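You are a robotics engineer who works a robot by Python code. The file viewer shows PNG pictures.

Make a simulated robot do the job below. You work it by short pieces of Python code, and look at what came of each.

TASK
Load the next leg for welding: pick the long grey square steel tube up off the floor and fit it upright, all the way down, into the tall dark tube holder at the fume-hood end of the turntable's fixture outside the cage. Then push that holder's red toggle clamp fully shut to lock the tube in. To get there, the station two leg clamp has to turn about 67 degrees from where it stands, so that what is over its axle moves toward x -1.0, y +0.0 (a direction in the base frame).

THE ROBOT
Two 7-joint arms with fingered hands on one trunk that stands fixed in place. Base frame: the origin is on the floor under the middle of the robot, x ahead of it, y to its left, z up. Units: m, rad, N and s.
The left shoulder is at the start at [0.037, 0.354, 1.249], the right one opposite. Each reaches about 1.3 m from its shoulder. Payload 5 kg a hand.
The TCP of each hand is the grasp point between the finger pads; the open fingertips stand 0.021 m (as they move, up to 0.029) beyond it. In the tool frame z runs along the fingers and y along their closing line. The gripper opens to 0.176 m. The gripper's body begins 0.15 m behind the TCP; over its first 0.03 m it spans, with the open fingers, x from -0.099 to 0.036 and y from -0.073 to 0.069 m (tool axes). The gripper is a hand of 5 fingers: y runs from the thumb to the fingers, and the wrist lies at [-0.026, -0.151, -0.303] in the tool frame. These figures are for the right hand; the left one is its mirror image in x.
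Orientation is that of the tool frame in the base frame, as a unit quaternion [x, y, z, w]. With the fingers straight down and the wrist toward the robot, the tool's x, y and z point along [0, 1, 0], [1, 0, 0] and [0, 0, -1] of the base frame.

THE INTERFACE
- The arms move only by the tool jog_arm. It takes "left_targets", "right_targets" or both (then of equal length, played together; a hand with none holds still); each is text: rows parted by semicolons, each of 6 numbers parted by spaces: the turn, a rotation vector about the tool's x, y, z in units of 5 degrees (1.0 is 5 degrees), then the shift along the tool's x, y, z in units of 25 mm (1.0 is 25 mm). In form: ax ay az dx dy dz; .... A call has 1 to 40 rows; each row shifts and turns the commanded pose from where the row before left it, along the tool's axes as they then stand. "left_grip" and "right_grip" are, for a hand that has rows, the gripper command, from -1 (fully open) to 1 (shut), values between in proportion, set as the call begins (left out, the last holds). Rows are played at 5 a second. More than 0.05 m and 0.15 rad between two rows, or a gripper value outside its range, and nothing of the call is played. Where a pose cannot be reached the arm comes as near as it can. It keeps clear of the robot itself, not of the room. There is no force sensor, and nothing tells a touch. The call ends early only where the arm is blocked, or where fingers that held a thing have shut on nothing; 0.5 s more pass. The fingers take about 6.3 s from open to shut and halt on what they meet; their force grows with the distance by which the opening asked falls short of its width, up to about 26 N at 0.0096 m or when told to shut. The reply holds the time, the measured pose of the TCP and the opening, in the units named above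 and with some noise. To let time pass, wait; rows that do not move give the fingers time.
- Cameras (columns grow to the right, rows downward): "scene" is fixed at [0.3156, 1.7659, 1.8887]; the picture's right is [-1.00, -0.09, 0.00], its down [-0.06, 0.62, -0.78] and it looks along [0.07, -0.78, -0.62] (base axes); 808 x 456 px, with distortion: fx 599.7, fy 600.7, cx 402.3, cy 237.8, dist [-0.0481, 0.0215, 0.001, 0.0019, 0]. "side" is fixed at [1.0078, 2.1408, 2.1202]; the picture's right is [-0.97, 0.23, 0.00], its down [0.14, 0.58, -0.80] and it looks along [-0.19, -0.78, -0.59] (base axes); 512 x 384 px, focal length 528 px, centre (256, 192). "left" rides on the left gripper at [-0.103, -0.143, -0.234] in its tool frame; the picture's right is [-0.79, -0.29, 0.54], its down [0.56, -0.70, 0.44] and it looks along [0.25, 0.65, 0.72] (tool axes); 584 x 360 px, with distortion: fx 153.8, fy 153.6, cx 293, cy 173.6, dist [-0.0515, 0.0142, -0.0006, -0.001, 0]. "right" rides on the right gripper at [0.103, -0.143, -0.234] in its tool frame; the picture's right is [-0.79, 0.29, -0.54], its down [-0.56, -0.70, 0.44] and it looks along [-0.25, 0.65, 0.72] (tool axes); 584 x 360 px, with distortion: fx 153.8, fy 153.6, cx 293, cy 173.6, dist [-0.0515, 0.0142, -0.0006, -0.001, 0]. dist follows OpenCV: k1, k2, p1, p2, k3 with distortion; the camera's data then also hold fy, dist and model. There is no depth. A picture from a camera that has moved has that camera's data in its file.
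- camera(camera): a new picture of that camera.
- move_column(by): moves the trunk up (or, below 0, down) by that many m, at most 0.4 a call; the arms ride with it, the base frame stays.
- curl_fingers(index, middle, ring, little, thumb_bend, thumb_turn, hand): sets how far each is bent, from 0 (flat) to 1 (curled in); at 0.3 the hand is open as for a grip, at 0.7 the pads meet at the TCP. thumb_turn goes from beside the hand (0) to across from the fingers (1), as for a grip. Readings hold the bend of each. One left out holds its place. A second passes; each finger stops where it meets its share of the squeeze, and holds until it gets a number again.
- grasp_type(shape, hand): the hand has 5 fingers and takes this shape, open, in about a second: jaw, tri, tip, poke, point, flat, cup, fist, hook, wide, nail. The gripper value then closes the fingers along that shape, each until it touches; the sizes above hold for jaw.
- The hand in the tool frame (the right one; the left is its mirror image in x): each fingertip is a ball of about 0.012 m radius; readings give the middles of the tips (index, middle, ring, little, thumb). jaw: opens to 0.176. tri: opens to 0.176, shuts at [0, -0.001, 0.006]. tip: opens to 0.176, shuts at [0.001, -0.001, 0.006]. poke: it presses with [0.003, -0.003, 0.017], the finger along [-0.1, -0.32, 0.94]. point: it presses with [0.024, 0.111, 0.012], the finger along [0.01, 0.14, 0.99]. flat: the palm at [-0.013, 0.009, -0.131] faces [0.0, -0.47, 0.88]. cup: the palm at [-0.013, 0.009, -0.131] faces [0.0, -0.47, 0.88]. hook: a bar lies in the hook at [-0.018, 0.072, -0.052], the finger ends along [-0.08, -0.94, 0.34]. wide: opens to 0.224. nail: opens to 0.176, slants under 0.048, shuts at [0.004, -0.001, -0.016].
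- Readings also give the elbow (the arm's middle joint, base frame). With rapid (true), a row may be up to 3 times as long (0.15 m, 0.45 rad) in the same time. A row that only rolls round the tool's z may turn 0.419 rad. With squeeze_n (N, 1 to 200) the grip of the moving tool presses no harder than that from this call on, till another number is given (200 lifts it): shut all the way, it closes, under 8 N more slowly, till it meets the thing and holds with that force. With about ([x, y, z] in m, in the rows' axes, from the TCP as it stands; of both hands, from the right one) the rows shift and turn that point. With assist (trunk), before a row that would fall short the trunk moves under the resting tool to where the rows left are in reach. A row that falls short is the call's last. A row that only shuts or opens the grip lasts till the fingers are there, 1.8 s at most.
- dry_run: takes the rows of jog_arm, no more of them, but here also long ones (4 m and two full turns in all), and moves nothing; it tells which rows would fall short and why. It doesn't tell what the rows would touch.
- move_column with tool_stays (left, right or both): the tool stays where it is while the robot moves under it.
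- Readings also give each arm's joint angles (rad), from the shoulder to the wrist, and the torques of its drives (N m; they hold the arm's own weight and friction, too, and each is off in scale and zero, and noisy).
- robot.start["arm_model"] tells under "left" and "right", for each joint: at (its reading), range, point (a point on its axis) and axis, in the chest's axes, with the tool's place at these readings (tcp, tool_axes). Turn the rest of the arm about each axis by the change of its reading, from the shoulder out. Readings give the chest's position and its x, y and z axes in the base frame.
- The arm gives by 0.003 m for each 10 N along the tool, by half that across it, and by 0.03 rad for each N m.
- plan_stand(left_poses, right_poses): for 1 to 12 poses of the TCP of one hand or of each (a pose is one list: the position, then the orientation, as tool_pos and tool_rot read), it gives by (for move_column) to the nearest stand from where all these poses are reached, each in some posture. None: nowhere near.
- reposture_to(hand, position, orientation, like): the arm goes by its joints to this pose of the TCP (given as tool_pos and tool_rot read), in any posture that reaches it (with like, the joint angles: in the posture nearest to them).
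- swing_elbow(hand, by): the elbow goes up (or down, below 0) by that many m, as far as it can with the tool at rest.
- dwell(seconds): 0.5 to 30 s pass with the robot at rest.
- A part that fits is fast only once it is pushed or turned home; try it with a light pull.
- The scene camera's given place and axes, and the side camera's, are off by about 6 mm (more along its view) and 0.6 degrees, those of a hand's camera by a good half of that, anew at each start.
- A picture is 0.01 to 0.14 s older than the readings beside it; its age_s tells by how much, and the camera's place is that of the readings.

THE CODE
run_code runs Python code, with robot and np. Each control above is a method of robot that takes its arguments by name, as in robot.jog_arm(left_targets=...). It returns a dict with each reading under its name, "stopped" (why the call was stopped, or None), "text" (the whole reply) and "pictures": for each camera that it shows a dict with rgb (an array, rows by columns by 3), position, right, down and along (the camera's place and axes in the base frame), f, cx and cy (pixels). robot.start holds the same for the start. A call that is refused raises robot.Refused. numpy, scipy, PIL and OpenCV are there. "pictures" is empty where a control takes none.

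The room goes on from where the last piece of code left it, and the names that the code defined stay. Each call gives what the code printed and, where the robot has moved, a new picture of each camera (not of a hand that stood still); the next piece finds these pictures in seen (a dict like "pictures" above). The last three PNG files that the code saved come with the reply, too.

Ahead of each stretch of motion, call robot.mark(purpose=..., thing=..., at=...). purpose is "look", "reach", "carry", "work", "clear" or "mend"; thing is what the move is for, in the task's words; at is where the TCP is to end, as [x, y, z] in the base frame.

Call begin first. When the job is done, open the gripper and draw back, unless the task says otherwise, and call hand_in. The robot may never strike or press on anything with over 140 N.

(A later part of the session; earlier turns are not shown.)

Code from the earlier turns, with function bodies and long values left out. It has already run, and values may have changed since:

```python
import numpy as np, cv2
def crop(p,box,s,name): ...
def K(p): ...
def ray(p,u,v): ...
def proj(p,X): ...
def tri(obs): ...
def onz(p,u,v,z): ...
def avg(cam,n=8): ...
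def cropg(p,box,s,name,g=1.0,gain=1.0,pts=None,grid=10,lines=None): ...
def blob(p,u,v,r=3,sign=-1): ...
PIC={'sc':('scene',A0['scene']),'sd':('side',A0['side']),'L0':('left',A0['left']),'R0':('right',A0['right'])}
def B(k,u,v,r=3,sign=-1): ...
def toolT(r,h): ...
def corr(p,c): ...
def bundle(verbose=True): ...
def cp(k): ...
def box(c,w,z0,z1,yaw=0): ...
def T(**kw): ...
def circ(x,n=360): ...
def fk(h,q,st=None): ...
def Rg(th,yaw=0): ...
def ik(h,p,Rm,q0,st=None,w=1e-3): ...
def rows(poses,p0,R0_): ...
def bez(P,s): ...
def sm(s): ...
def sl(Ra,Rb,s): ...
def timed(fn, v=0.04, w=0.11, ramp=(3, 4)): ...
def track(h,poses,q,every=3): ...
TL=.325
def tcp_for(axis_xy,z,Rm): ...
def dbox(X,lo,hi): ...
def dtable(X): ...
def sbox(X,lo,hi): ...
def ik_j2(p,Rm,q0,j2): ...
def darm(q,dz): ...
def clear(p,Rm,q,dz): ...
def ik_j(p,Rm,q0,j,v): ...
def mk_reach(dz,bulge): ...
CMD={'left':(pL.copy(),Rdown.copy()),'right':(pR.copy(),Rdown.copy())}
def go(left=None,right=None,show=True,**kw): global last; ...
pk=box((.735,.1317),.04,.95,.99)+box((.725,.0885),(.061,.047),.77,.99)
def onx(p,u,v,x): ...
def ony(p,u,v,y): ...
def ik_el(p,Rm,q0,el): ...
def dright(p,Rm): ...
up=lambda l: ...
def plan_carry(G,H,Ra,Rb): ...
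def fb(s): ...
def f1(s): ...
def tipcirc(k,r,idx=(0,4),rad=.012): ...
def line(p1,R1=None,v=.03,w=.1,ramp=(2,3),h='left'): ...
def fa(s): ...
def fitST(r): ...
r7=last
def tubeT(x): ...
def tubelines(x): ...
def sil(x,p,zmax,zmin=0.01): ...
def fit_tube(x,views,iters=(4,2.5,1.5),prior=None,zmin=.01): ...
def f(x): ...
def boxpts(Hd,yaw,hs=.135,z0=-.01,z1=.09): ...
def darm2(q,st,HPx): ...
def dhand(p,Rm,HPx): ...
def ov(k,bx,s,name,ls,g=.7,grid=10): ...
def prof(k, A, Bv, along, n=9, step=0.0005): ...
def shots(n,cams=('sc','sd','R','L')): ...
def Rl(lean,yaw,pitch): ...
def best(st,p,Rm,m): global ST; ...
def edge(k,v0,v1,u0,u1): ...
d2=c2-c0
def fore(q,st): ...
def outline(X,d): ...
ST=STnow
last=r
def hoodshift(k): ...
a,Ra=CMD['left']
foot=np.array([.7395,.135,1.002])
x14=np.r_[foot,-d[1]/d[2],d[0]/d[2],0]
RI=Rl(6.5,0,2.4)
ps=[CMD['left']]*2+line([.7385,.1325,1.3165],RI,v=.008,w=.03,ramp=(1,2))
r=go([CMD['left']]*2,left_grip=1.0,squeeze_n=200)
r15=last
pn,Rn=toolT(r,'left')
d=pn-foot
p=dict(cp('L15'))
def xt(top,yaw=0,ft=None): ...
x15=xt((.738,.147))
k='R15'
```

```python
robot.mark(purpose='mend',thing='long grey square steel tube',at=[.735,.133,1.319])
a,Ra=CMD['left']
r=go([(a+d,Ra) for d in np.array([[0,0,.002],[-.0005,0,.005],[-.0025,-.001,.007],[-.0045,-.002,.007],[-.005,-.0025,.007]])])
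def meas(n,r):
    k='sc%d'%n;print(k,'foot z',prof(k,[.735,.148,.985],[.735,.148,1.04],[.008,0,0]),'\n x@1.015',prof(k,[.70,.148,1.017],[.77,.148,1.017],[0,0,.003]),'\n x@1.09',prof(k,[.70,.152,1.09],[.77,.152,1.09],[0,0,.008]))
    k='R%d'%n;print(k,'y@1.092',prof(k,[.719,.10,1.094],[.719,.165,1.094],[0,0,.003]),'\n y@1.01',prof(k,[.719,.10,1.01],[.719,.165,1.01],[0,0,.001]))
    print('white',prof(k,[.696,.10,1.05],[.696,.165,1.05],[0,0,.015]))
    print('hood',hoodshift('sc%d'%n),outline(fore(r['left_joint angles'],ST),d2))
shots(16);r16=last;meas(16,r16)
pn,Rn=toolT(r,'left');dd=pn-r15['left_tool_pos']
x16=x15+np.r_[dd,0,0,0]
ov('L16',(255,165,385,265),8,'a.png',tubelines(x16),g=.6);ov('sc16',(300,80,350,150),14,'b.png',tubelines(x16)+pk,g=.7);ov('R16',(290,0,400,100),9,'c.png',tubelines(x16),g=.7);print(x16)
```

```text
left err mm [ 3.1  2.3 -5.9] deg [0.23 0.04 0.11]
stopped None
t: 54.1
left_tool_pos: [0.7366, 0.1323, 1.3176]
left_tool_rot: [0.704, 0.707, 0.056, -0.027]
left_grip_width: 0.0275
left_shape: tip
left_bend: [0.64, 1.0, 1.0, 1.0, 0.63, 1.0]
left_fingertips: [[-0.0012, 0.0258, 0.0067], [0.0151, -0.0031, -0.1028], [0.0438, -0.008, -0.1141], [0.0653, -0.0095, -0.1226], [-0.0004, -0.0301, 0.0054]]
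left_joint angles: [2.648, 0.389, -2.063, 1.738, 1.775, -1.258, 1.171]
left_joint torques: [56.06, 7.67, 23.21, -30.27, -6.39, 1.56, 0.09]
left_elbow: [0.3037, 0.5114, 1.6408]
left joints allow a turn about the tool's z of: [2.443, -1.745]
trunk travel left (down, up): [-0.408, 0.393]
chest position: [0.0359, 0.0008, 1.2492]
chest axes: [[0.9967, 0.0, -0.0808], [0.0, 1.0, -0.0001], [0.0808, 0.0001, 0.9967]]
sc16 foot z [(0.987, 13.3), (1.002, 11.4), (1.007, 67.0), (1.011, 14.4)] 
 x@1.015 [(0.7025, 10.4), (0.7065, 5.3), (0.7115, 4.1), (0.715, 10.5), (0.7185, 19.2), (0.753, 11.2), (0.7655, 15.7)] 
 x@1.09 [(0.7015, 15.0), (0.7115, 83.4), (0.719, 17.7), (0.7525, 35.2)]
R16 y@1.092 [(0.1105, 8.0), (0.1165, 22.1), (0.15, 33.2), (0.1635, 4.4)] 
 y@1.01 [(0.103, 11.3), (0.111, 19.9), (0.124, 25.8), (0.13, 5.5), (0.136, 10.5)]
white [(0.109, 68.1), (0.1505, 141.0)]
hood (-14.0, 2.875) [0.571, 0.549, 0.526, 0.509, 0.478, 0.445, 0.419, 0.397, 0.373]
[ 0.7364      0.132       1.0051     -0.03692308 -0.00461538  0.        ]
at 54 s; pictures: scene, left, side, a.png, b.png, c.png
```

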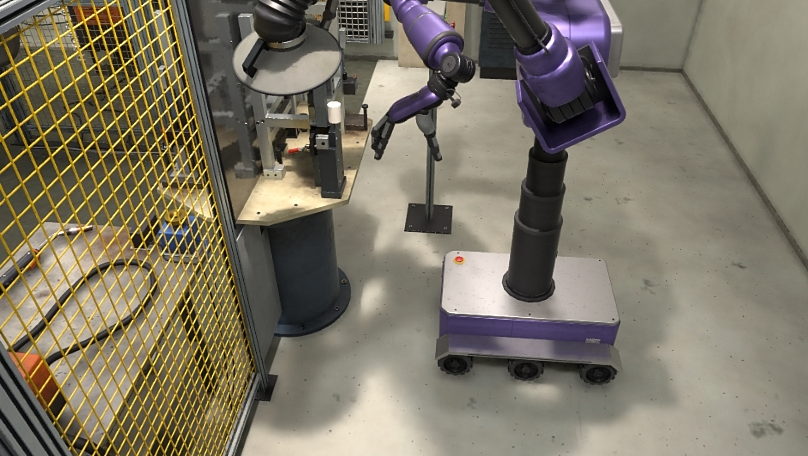

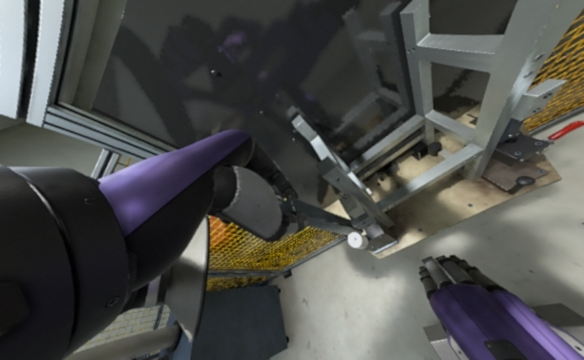

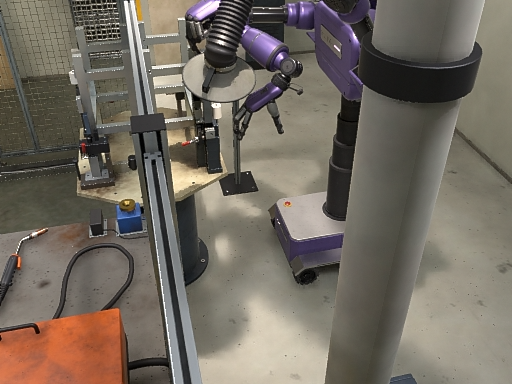

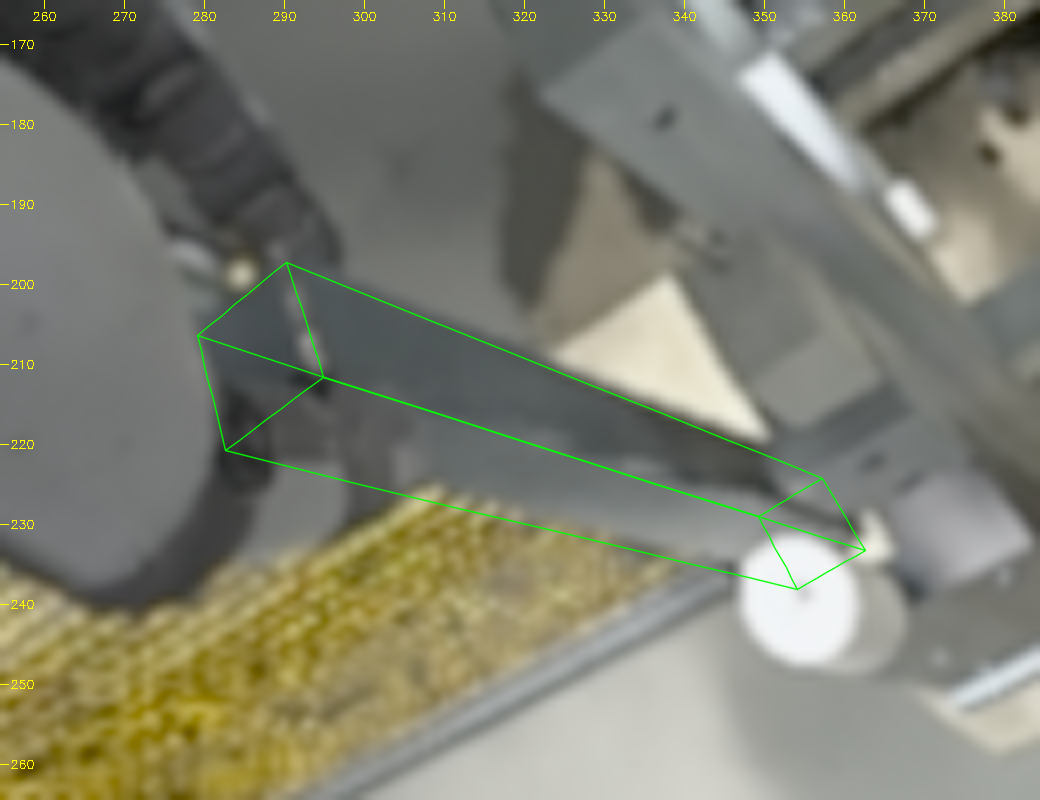

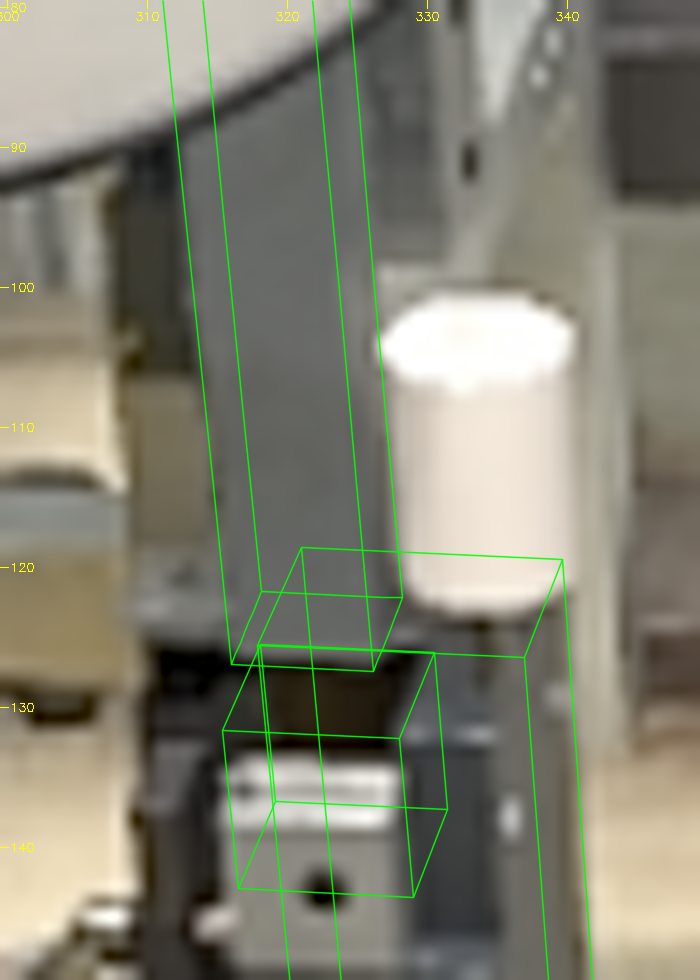

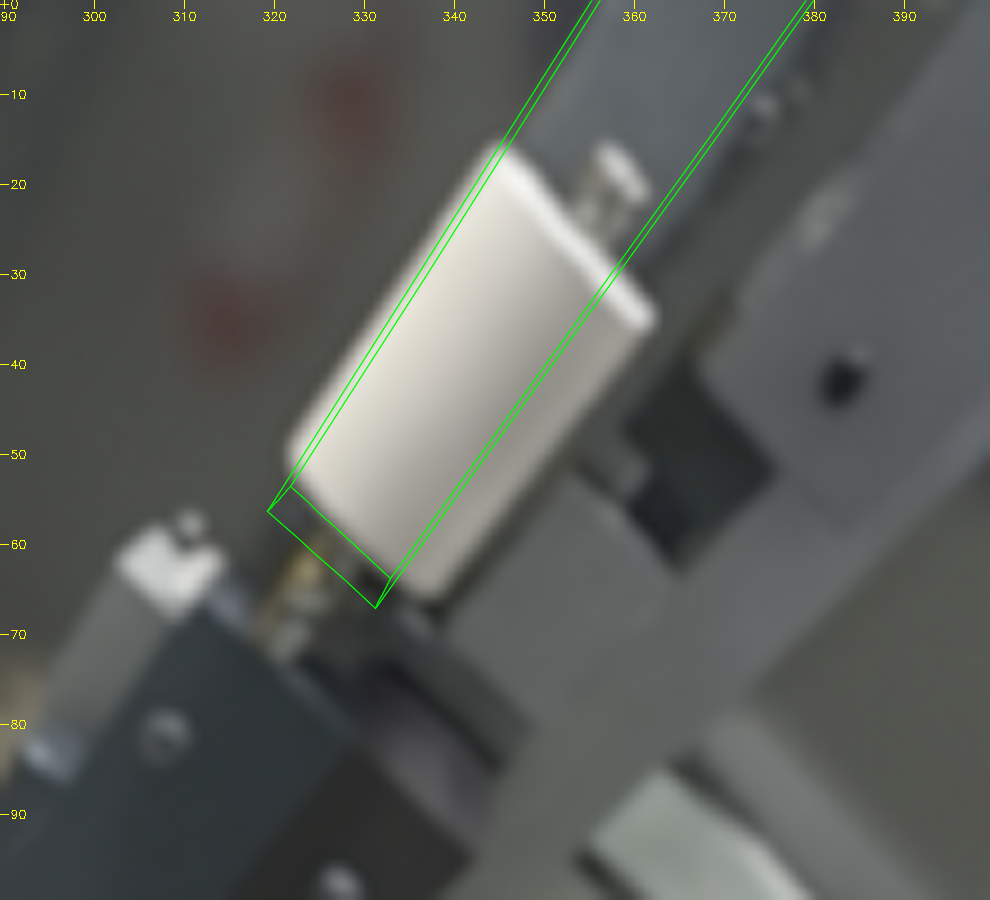

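```python
robot.mark(purpose='carry',thing='long grey square steel tube',at=[.735,.126,1.118])
def down(dv,v=.006):
    r=go(line(CMD['left'][0]+dv,v=v,ramp=(0,1)),show=False)
    e=r['left_tool_pos'][2]-CMD['left'][0][2];print(r['left_tool_pos'],r['left_joint torques'],r['left_joint angles'])
    return e
for dv in [[-.0003,0,-.014],[0,0,-.015]]:
    e=down(dv)
    if e>0.0005: print('blocked');break
shots(17);r17=last;meas(17,r17)
pn,Rn=toolT(last,'left');dd=pn-r15['left_tool_pos']
x17=x15+np.r_[dd,0,0,0]
ov('L17',(255,165,385,265),8,'a.png',tubelines(x17),g=.6);ov('sc17',(300,80,350,150),14,'b.png',tubelines(x17),g=.7);ov('R17',(290,0,400,100),9,'c.png',tubelines(x17),g=.7);print(x17)
```

```text
left err mm [ 1.2  3.4 -2.5] deg [0.15 0.12 0.12]
stopped None
[0.7344, 0.1334, 1.307] [56.35, 8.14, 22.89, -29.51, -6.63, 1.62, 0.24] [2.641, 0.396, -2.065, 1.761, 1.759, -1.25, 1.192]
left err mm [ 2.6  2.9 -2.7] deg [0.23 0.05 0.03]
stopped None
[0.7358, 0.1329, 1.2918] [57.03, 7.74, 24.29, -29.47, -6.46, 1.33, 0.12] [2.637, 0.394, -2.08, 1.782, 1.747, -1.23, 1.213]
sc17 foot z [(0.9865, 15.8), (0.9935, 2.5)] 
 x@1.015 [(0.7025, 12.6), (0.7095, 6.0), (0.7165, 20.1), (0.7225, 4.0), (0.7575, 4.8)] 
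 x@1.09 [(0.71, 77.3), (0.718, 25.1), (0.751, 39.5), (0.764, 10.7)]
R17 y@1.092 [(0.11, 7.1), (0.12, 16.9), (0.1295, 2.9), (0.149, 3.5), (0.1535, 22.5), (0.1635, 4.6)] 
 y@1.01 [(0.1085, 9.0), (0.1155, 4.3), (0.1245, 20.6), (0.1315, 7.6), (0.136, 15.6), (0.1445, 10.1), (0.149, 6.2)]
white [(0.109, 68.7), (0.1505, 143.3)]
hood (-14.0, 2.875) [0.571, 0.549, 0.531, 0.511, 0.48, 0.449, 0.423, 0.402, 0.379]
[ 0.7356      0.1326      0.9793     -0.03692308 -0.00461538  0.        ]
at 57 s; pictures: scene, left, side, a.png, b.png, c.png
```

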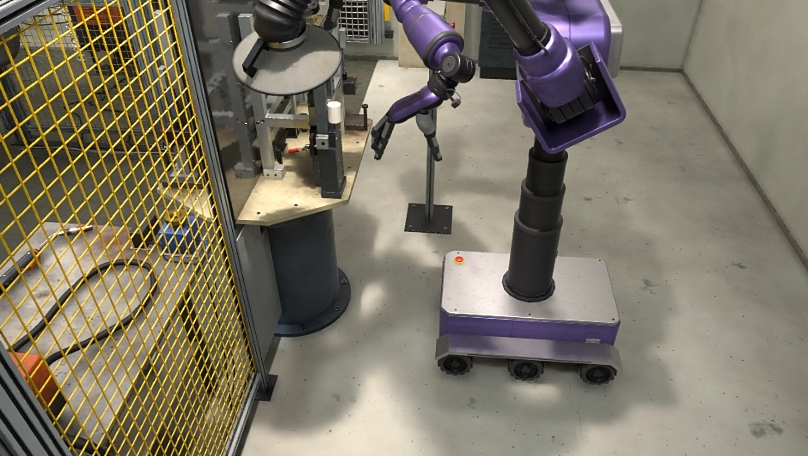

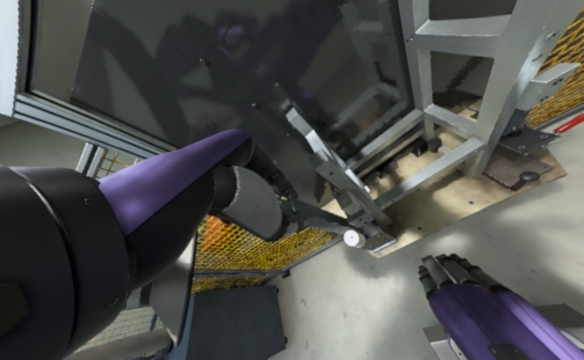

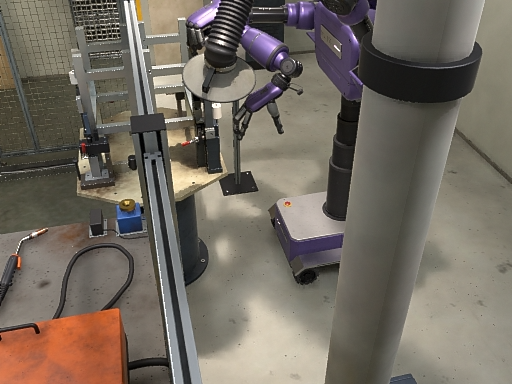

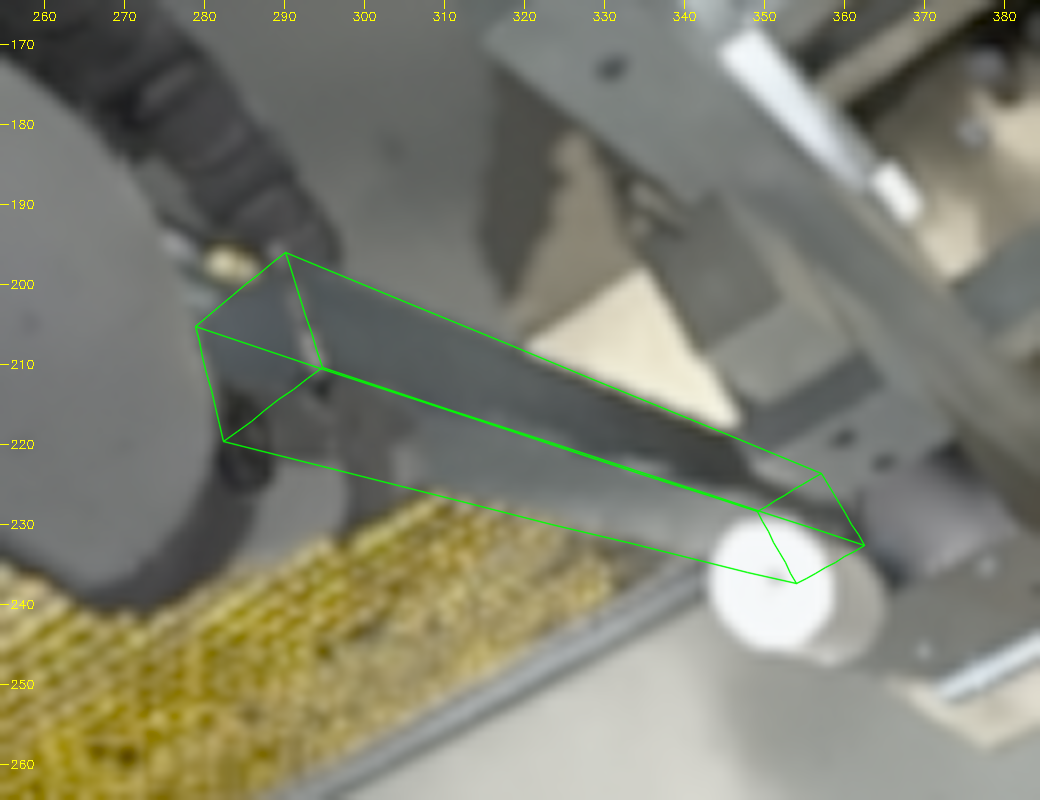

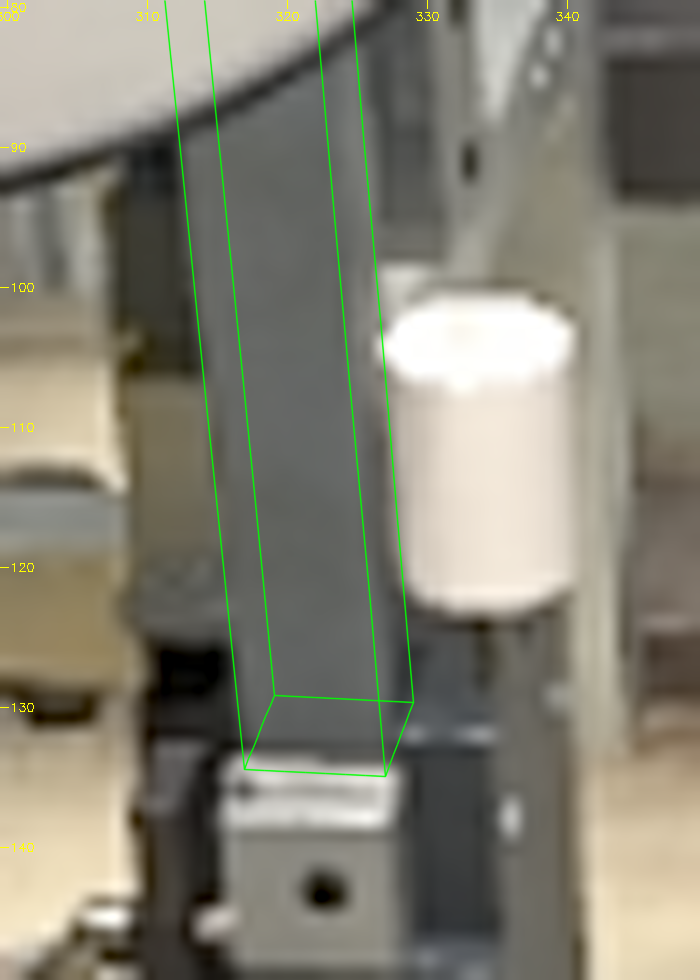

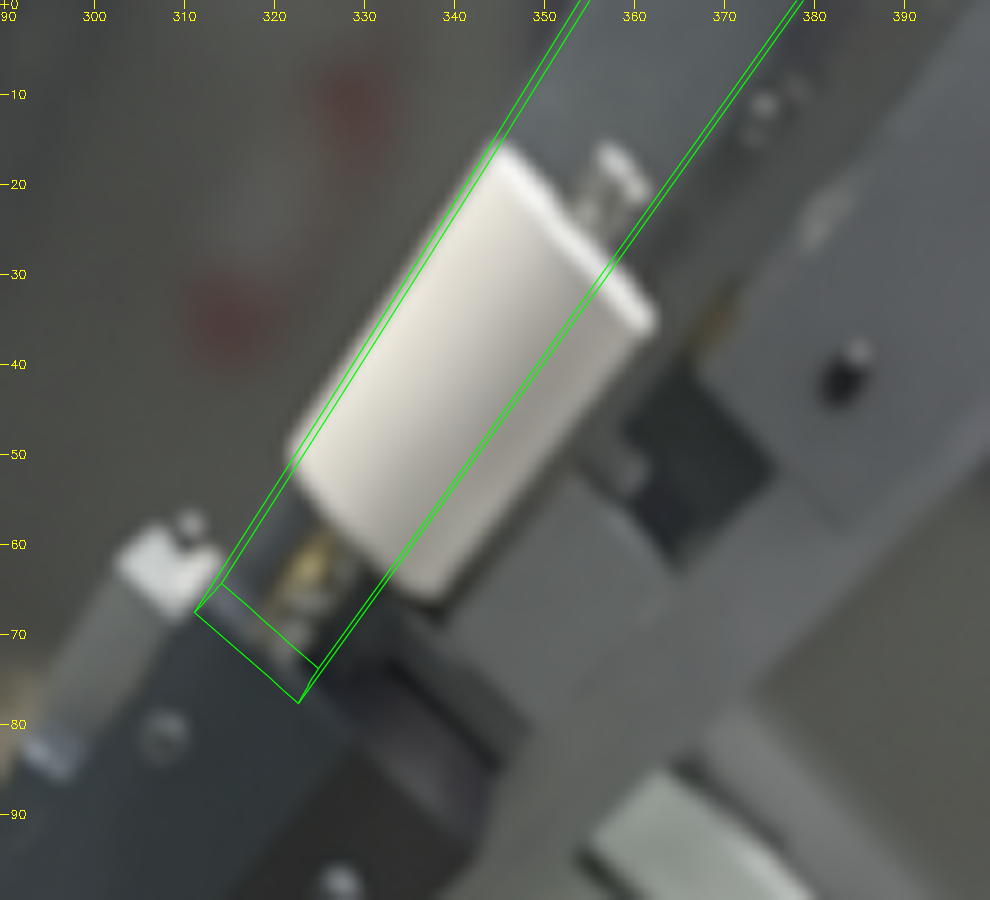

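```python
e=down([0,-.0035,-.062],v=.011)
shots(18);r18=last;meas(18,r18)
pn,Rn=toolT(last,'left');dd=pn-r15['left_tool_pos']
x18=x15+np.r_[dd,0,0,0]
ov('L18',(255,140,385,265),8,'a.png',tubelines(x18),g=.6);ov('sc18',(285,80,350,170),12,'b.png',tubelines(x18),g=.7)
for j3 in [-2.1,-2.2,-2.3,-2.4,-2.45]:
    q,e=ik_j(pn,Rn,np.array(last['left_joint angles']),2,j3);dzz=fk('left',q,ST)[2][3][2]-fk('left',last['left_joint angles'],ST)[2][3][2]
    q2=q
    for z in np.linspace(pn[2],1.118,6): q2,e=ik('left',np.array([.735,.125,z]),Rn,q2,ST)
    print(q.round(2),round(dzz,3),q2.round(2),outline(fore(q2,ST),d2))
```

```text
left err mm [ 1.8  4.4 -1.7] deg [0.23 0.04 0.11]
stopped None
[0.735, 0.1309, 1.2308] [56.81, 6.9, 23.65, -28.51, -6.3, 0.54, 0.03] [2.595, 0.387, -2.121, 1.864, 1.667, -1.173, 1.318]
sc18 foot z [(0.9865, 16.6), (0.9935, 4.3)] 
 x@1.015 [(0.703, 14.7), (0.7085, 3.8), (0.7175, 18.3), (0.7225, 4.5), (0.7505, 16.7), (0.763, 2.7)] 
 x@1.09 [(0.705, 12.5), (0.709, 89.7), (0.7175, 28.8), (0.751, 36.7), (0.764, 11.0)]
R18 y@1.092 [(0.1105, 6.8), (0.1205, 9.9), (0.1285, 5.8), (0.1495, 4.0), (0.1535, 22.5), (0.1635, 4.8)] 
 y@1.01 [(0.1075, 3.8), (0.1135, 9.5), (0.117, 4.4), (0.1245, 19.9), (0.135, 9.0), (0.14, 6.7), (0.1465, 13.0), (0.1505, 8.7)]
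white [(0.1085, 70.9), (0.1505, 144.1)]
hood (-14.0, 2.875) [0.571, 0.554, 0.536, 0.516, 0.487, 0.459, 0.438, 0.418, 0.399]
[ 2.58  0.4  -2.1   1.86  1.65 -1.19  1.32] -0.005 [ 2.49  0.36 -2.18  1.97  1.48 -1.1   1.52] [0.577, 0.563, 0.548, 0.531, 0.506, 0.488, 0.471, 0.458, 0]
[ 2.66  0.35 -2.2   1.86  1.72 -1.1   1.31] 0.021 [ 2.57  0.3  -2.28  1.97  1.54 -1.    1.52] [0.568, 0.55, 0.532, 0.512, 0.485, 0.463, 0.444, 0.425, 0]
[ 2.73  0.29 -2.3   1.86  1.8  -1.    1.28] 0.045 [ 2.65  0.23 -2.38  1.97  1.61 -0.88  1.52] [0.558, 0.537, 0.513, 0.484, 0.457, 0.431, 0.405, 0, 0]
[ 2.81  0.22 -2.4   1.86  1.89 -0.9   1.25] 0.067 [ 2.73  0.14 -2.49  1.97  1.7  -0.75  1.51] [0.545, 0.511, 0.482, 0.444, 0.416, 0.38, 0.342, 0, 0]
[ 2.84  0.18 -2.45  1.86  1.95 -0.84  1.22] 0.077 [ 2.77  0.08 -2.54  1.97  1.76 -0.68  1.49] [0.53, 0.495, 0.457, 0.421, 0.386, 0.347, 0, 0, 0]
at 59 s; pictures: scene, left, side, a.png, b.png
```

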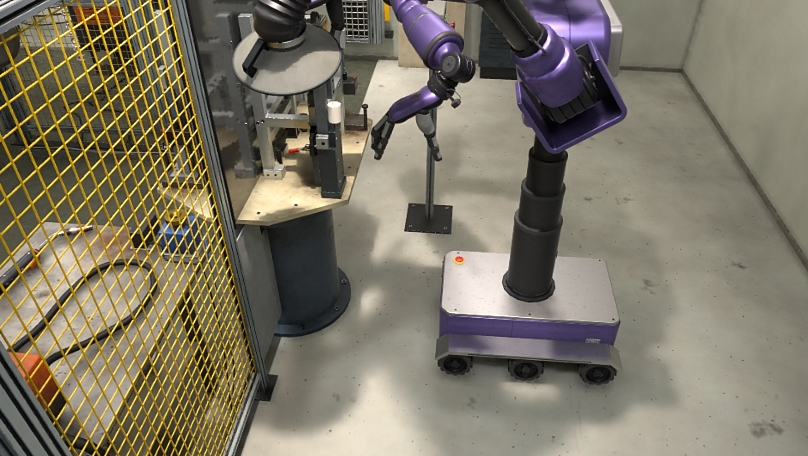

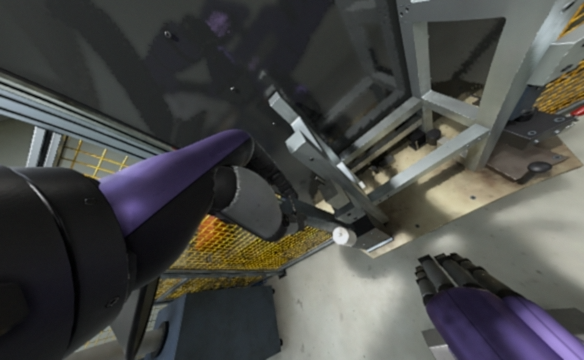

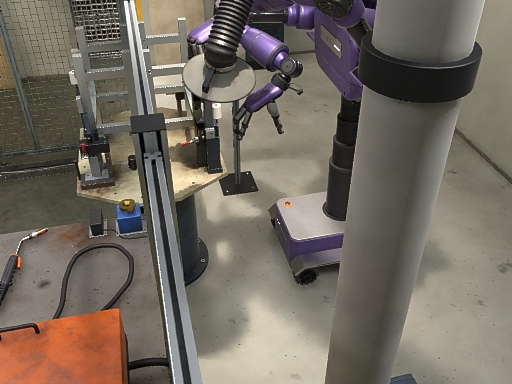

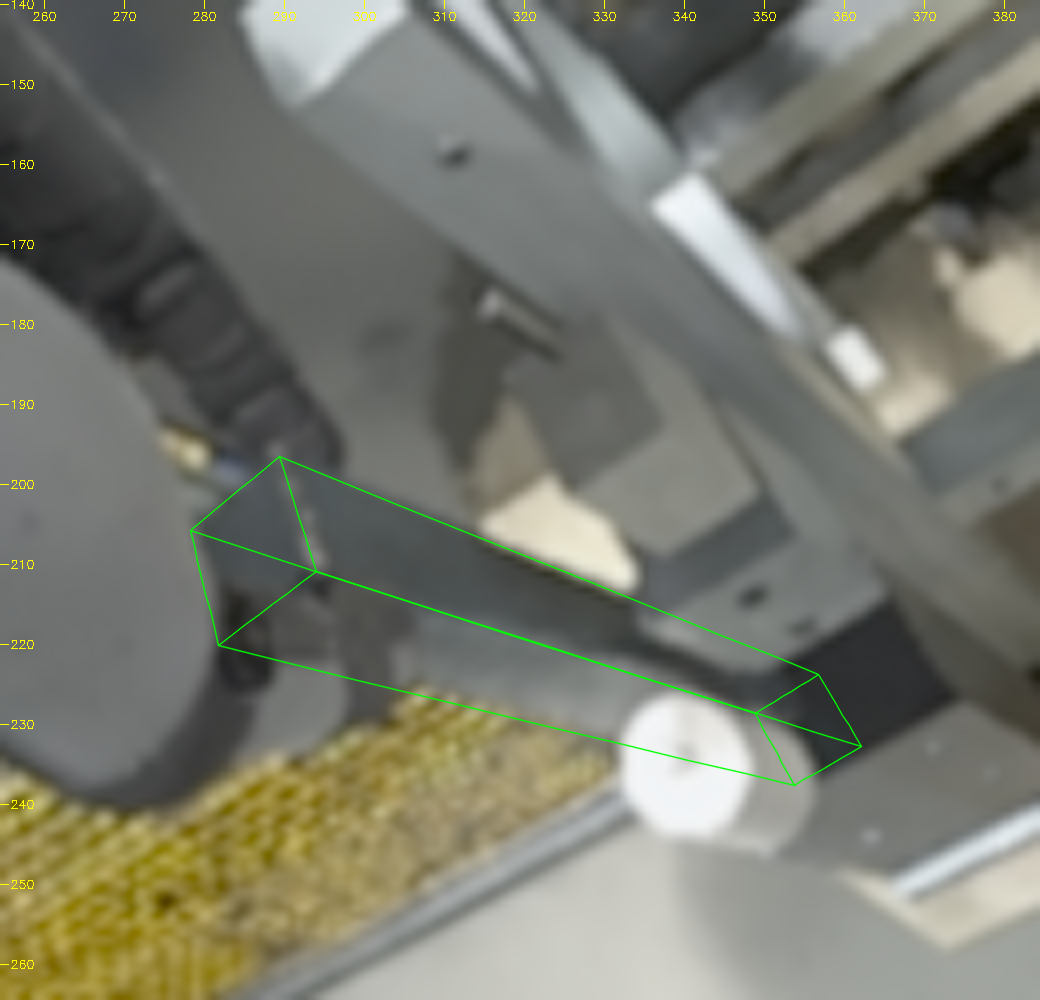

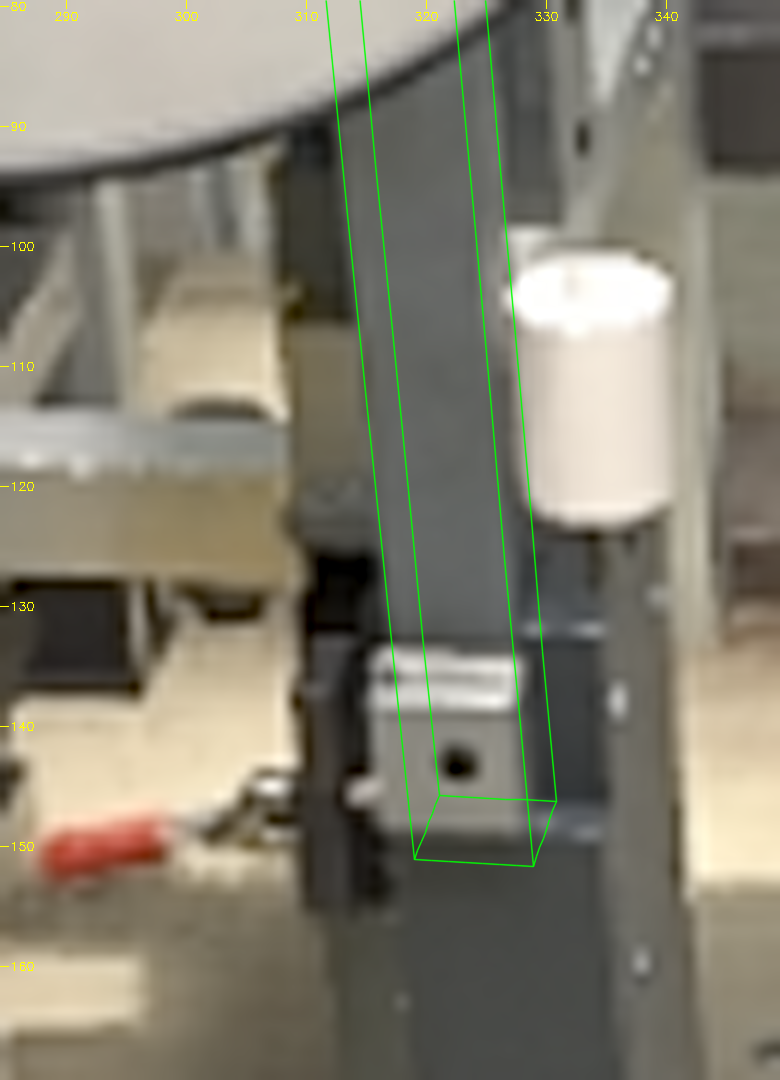

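```python
print('rod top',T(L18=(315.5,177.3),L14=(327.5,190.5),sd1=(195,87)), T(L18=(315.5,177.3),L13=(327,190)))
print('rod top R',T(L18=(315.5,177.3),L13=(327,190),R0=(326.5,100)))
print('beige +y-x top',T(L18=(337.5,209),R0=(340,91.5),R1=(342,78.5)))
print('beige +y+x top',T(L18=(327.5,198),R0=(342.7,84),R1=(345,74)))
print('post +y-x top',T(L18=(290.5,152.5),R0=(404.5,35.5),R1=(395,31.5)))
print('block +y-x top',T(L18=(345,223.5),R0=(309.2,113.7),R1=(315.8,99)))
print('knob top',onx(cp('R17'),360,17.3,.696),onx(cp('R17'),354,25,.696))
# index joints in the tool frame, from the pictures at the midway stop
p7,R7_=toolT(r7,'left')
cropg(cp('sc7'),(320,180,400,255),13,'a.png',g=.6,grid=5)
cropg(cp('sd8'),(178,0,228,45),20,'b.png',g=.6,grid=5)
for uv in [(365,243),(369,243.7),(371.5,241),(376,236)]: print('thumb low',R7_.T@(ony(cp('sc7'),*uv,p7[1])-p7))
```

```text
rod top (array([0.7915, 0.085 , 1.1614]), [array([5.3, 5.8]), array([-2.4,  2.5]), array([-4.4, -3. ])]) (array([0.7484, 0.0633, 1.2427]), [array([ 0.1, -0.4]), array([-0.1,  0.3])])
rod top R (array([0.8081, 0.082 , 1.1525]), [array([5.6, 1.5]), array([-2.7, -1. ]), array([ 0.5, -3. ])])
beige +y-x top (array([0.6994, 0.0804, 1.2069]), [array([-8. ,  1.6]), array([1.2, 4.6]), array([1.4, 3. ])])
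beige +y+x top (array([0.7235, 0.0819, 1.2122]), [array([-5.6,  1.1]), array([1.2, 4.2]), array([0.5, 1.6])])
post +y-x top (array([0.7607, 0.0614, 1.3114]), [array([-1.7,  0.3]), array([0.1, 1.3]), array([-0.1,  0.7])])
block +y-x top (array([0.6942, 0.0963, 1.1438]), [array([-5.6,  0.8]), array([0.9, 3.5]), array([1.2, 1.8])])
knob top [0.696  0.1291 1.0879] [0.696  0.1296 1.0766]
thumb low [ 0.00011711 -0.02069967  0.0216    ]
thumb low [ 0.00018048 -0.03189949  0.0232    ]
thumb low [ 0.00022235 -0.03929937  0.0129    ]
thumb low [ 0.00029646 -0.05239916 -0.0058    ]
at 59 s; pictures: a.png, b.png
```

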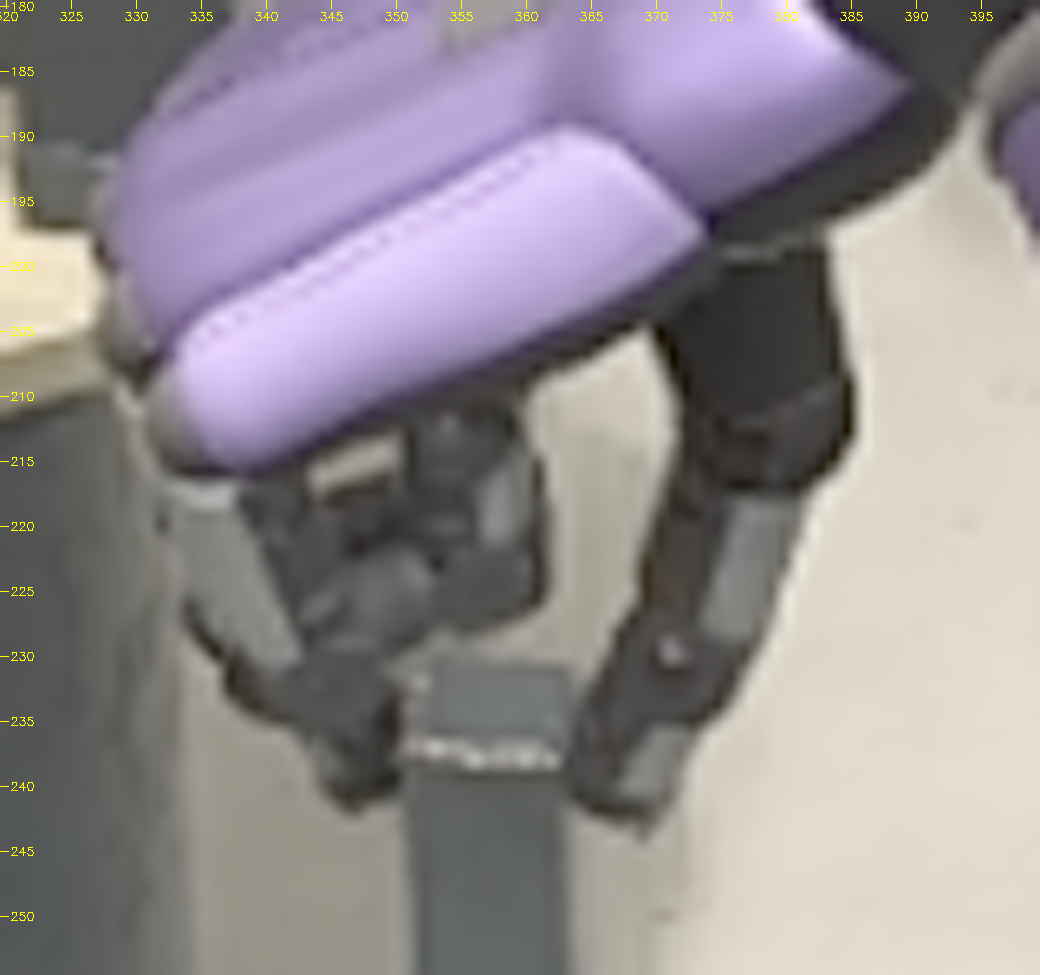

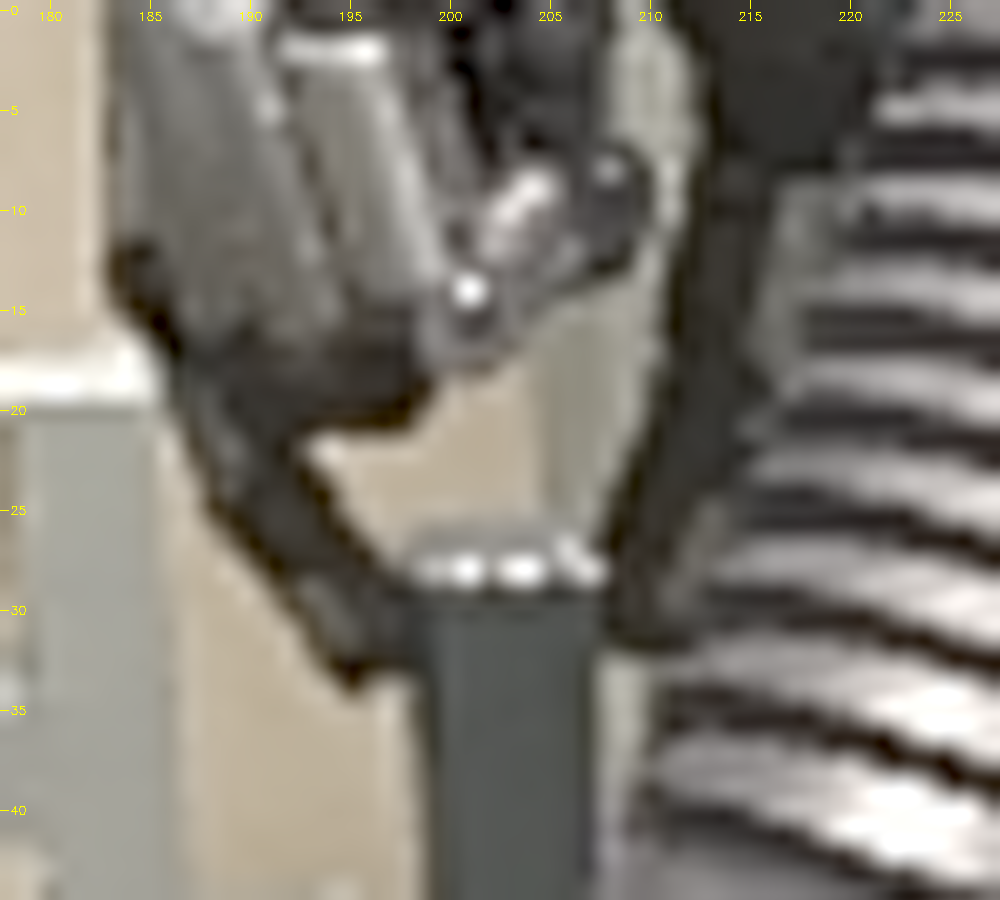

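```python
robot.mark(purpose='carry',thing='long grey square steel tube',at=[.735,.126,1.112])
r=go(line(CMD['left'][0]+[.0005,-.005,-.118],v=.015,ramp=(1,3)))
shots(19);r19=last;meas(19,r19)
pn,Rn=toolT(last,'left');dd=pn-r15['left_tool_pos']
x19=x15+np.r_[dd,0,0,0]
ov('L19',(245,140,375,265),8,'a.png',tubelines(x19),g=.6);cropg(cp('sc19'),(285,70,355,160),12,'b.png',g=.7);cropg(cp('R19'),(300,0,430,100),8,'c.png',g=.7)
```

```text
left err mm [ 1.2  4.1 -2.6] deg [ 0.39 -0.11 -0.13]
stopped None
t: 61.3
left_tool_pos: [0.7349, 0.1256, 1.1119]
left_tool_rot: [0.706, 0.706, 0.058, -0.027]
left_grip_width: 0.0277
left_shape: tip
left_bend: [0.64, 1.0, 1.0, 1.0, 0.63, 1.0]
left_fingertips: [[-0.0012, 0.0258, 0.0067], [0.0151, -0.0031, -0.1028], [0.044, -0.0082, -0.1148], [0.0651, -0.0094, -0.1238], [-0.0012, -0.0296, 0.0046]]
left_joint angles: [2.501, 0.351, -2.203, 1.977, 1.478, -1.079, 1.534]
left_joint torques: [58.08, 8.1, 24.05, -23.3, -4.95, -0.97, 0.07]
left_elbow: [0.3629, 0.4975, 1.5983]
left joints allow a turn about the tool's z of: [3.665, -2.269]
trunk travel left (down, up): [-0.408, 0.393]
chest position: [0.0358, 0.0001, 1.2499]
chest axes: [[0.9967, 0.0, -0.0812], [0.0, 1.0, -0.0001], [0.0812, 0.0001, 0.9967]]
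sc19 foot z [(0.9865, 15.3), (1.0215, 3.1)] 
 x@1.015 [(0.7025, 14.6), (0.709, 4.7), (0.718, 28.4), (0.722, 8.6), (0.7335, 6.4)] 
 x@1.09 [(0.705, 50.3), (0.709, 99.9), (0.751, 15.7)]
R19 y@1.092 [(0.11, 6.3), (0.1185, 8.9), (0.123, 5.3), (0.1305, 3.0), (0.1425, 4.6), (0.1455, 4.6), (0.1635, 4.7)] 
 y@1.01 [(0.11, 3.5), (0.1175, 18.5), (0.123, 24.8), (0.134, 13.0), (0.1485, 11.2)]
white [(0.109, 71.4), (0.133, 19.1), (0.1505, 137.2)]
hood (-14.0, 2.875) [0.573, 0.557, 0.544, 0.528, 0.501, 0.484, 0.467, 0.452, 0]
at 61 s; pictures: scene, left, side, a.png, b.png, c.png
```

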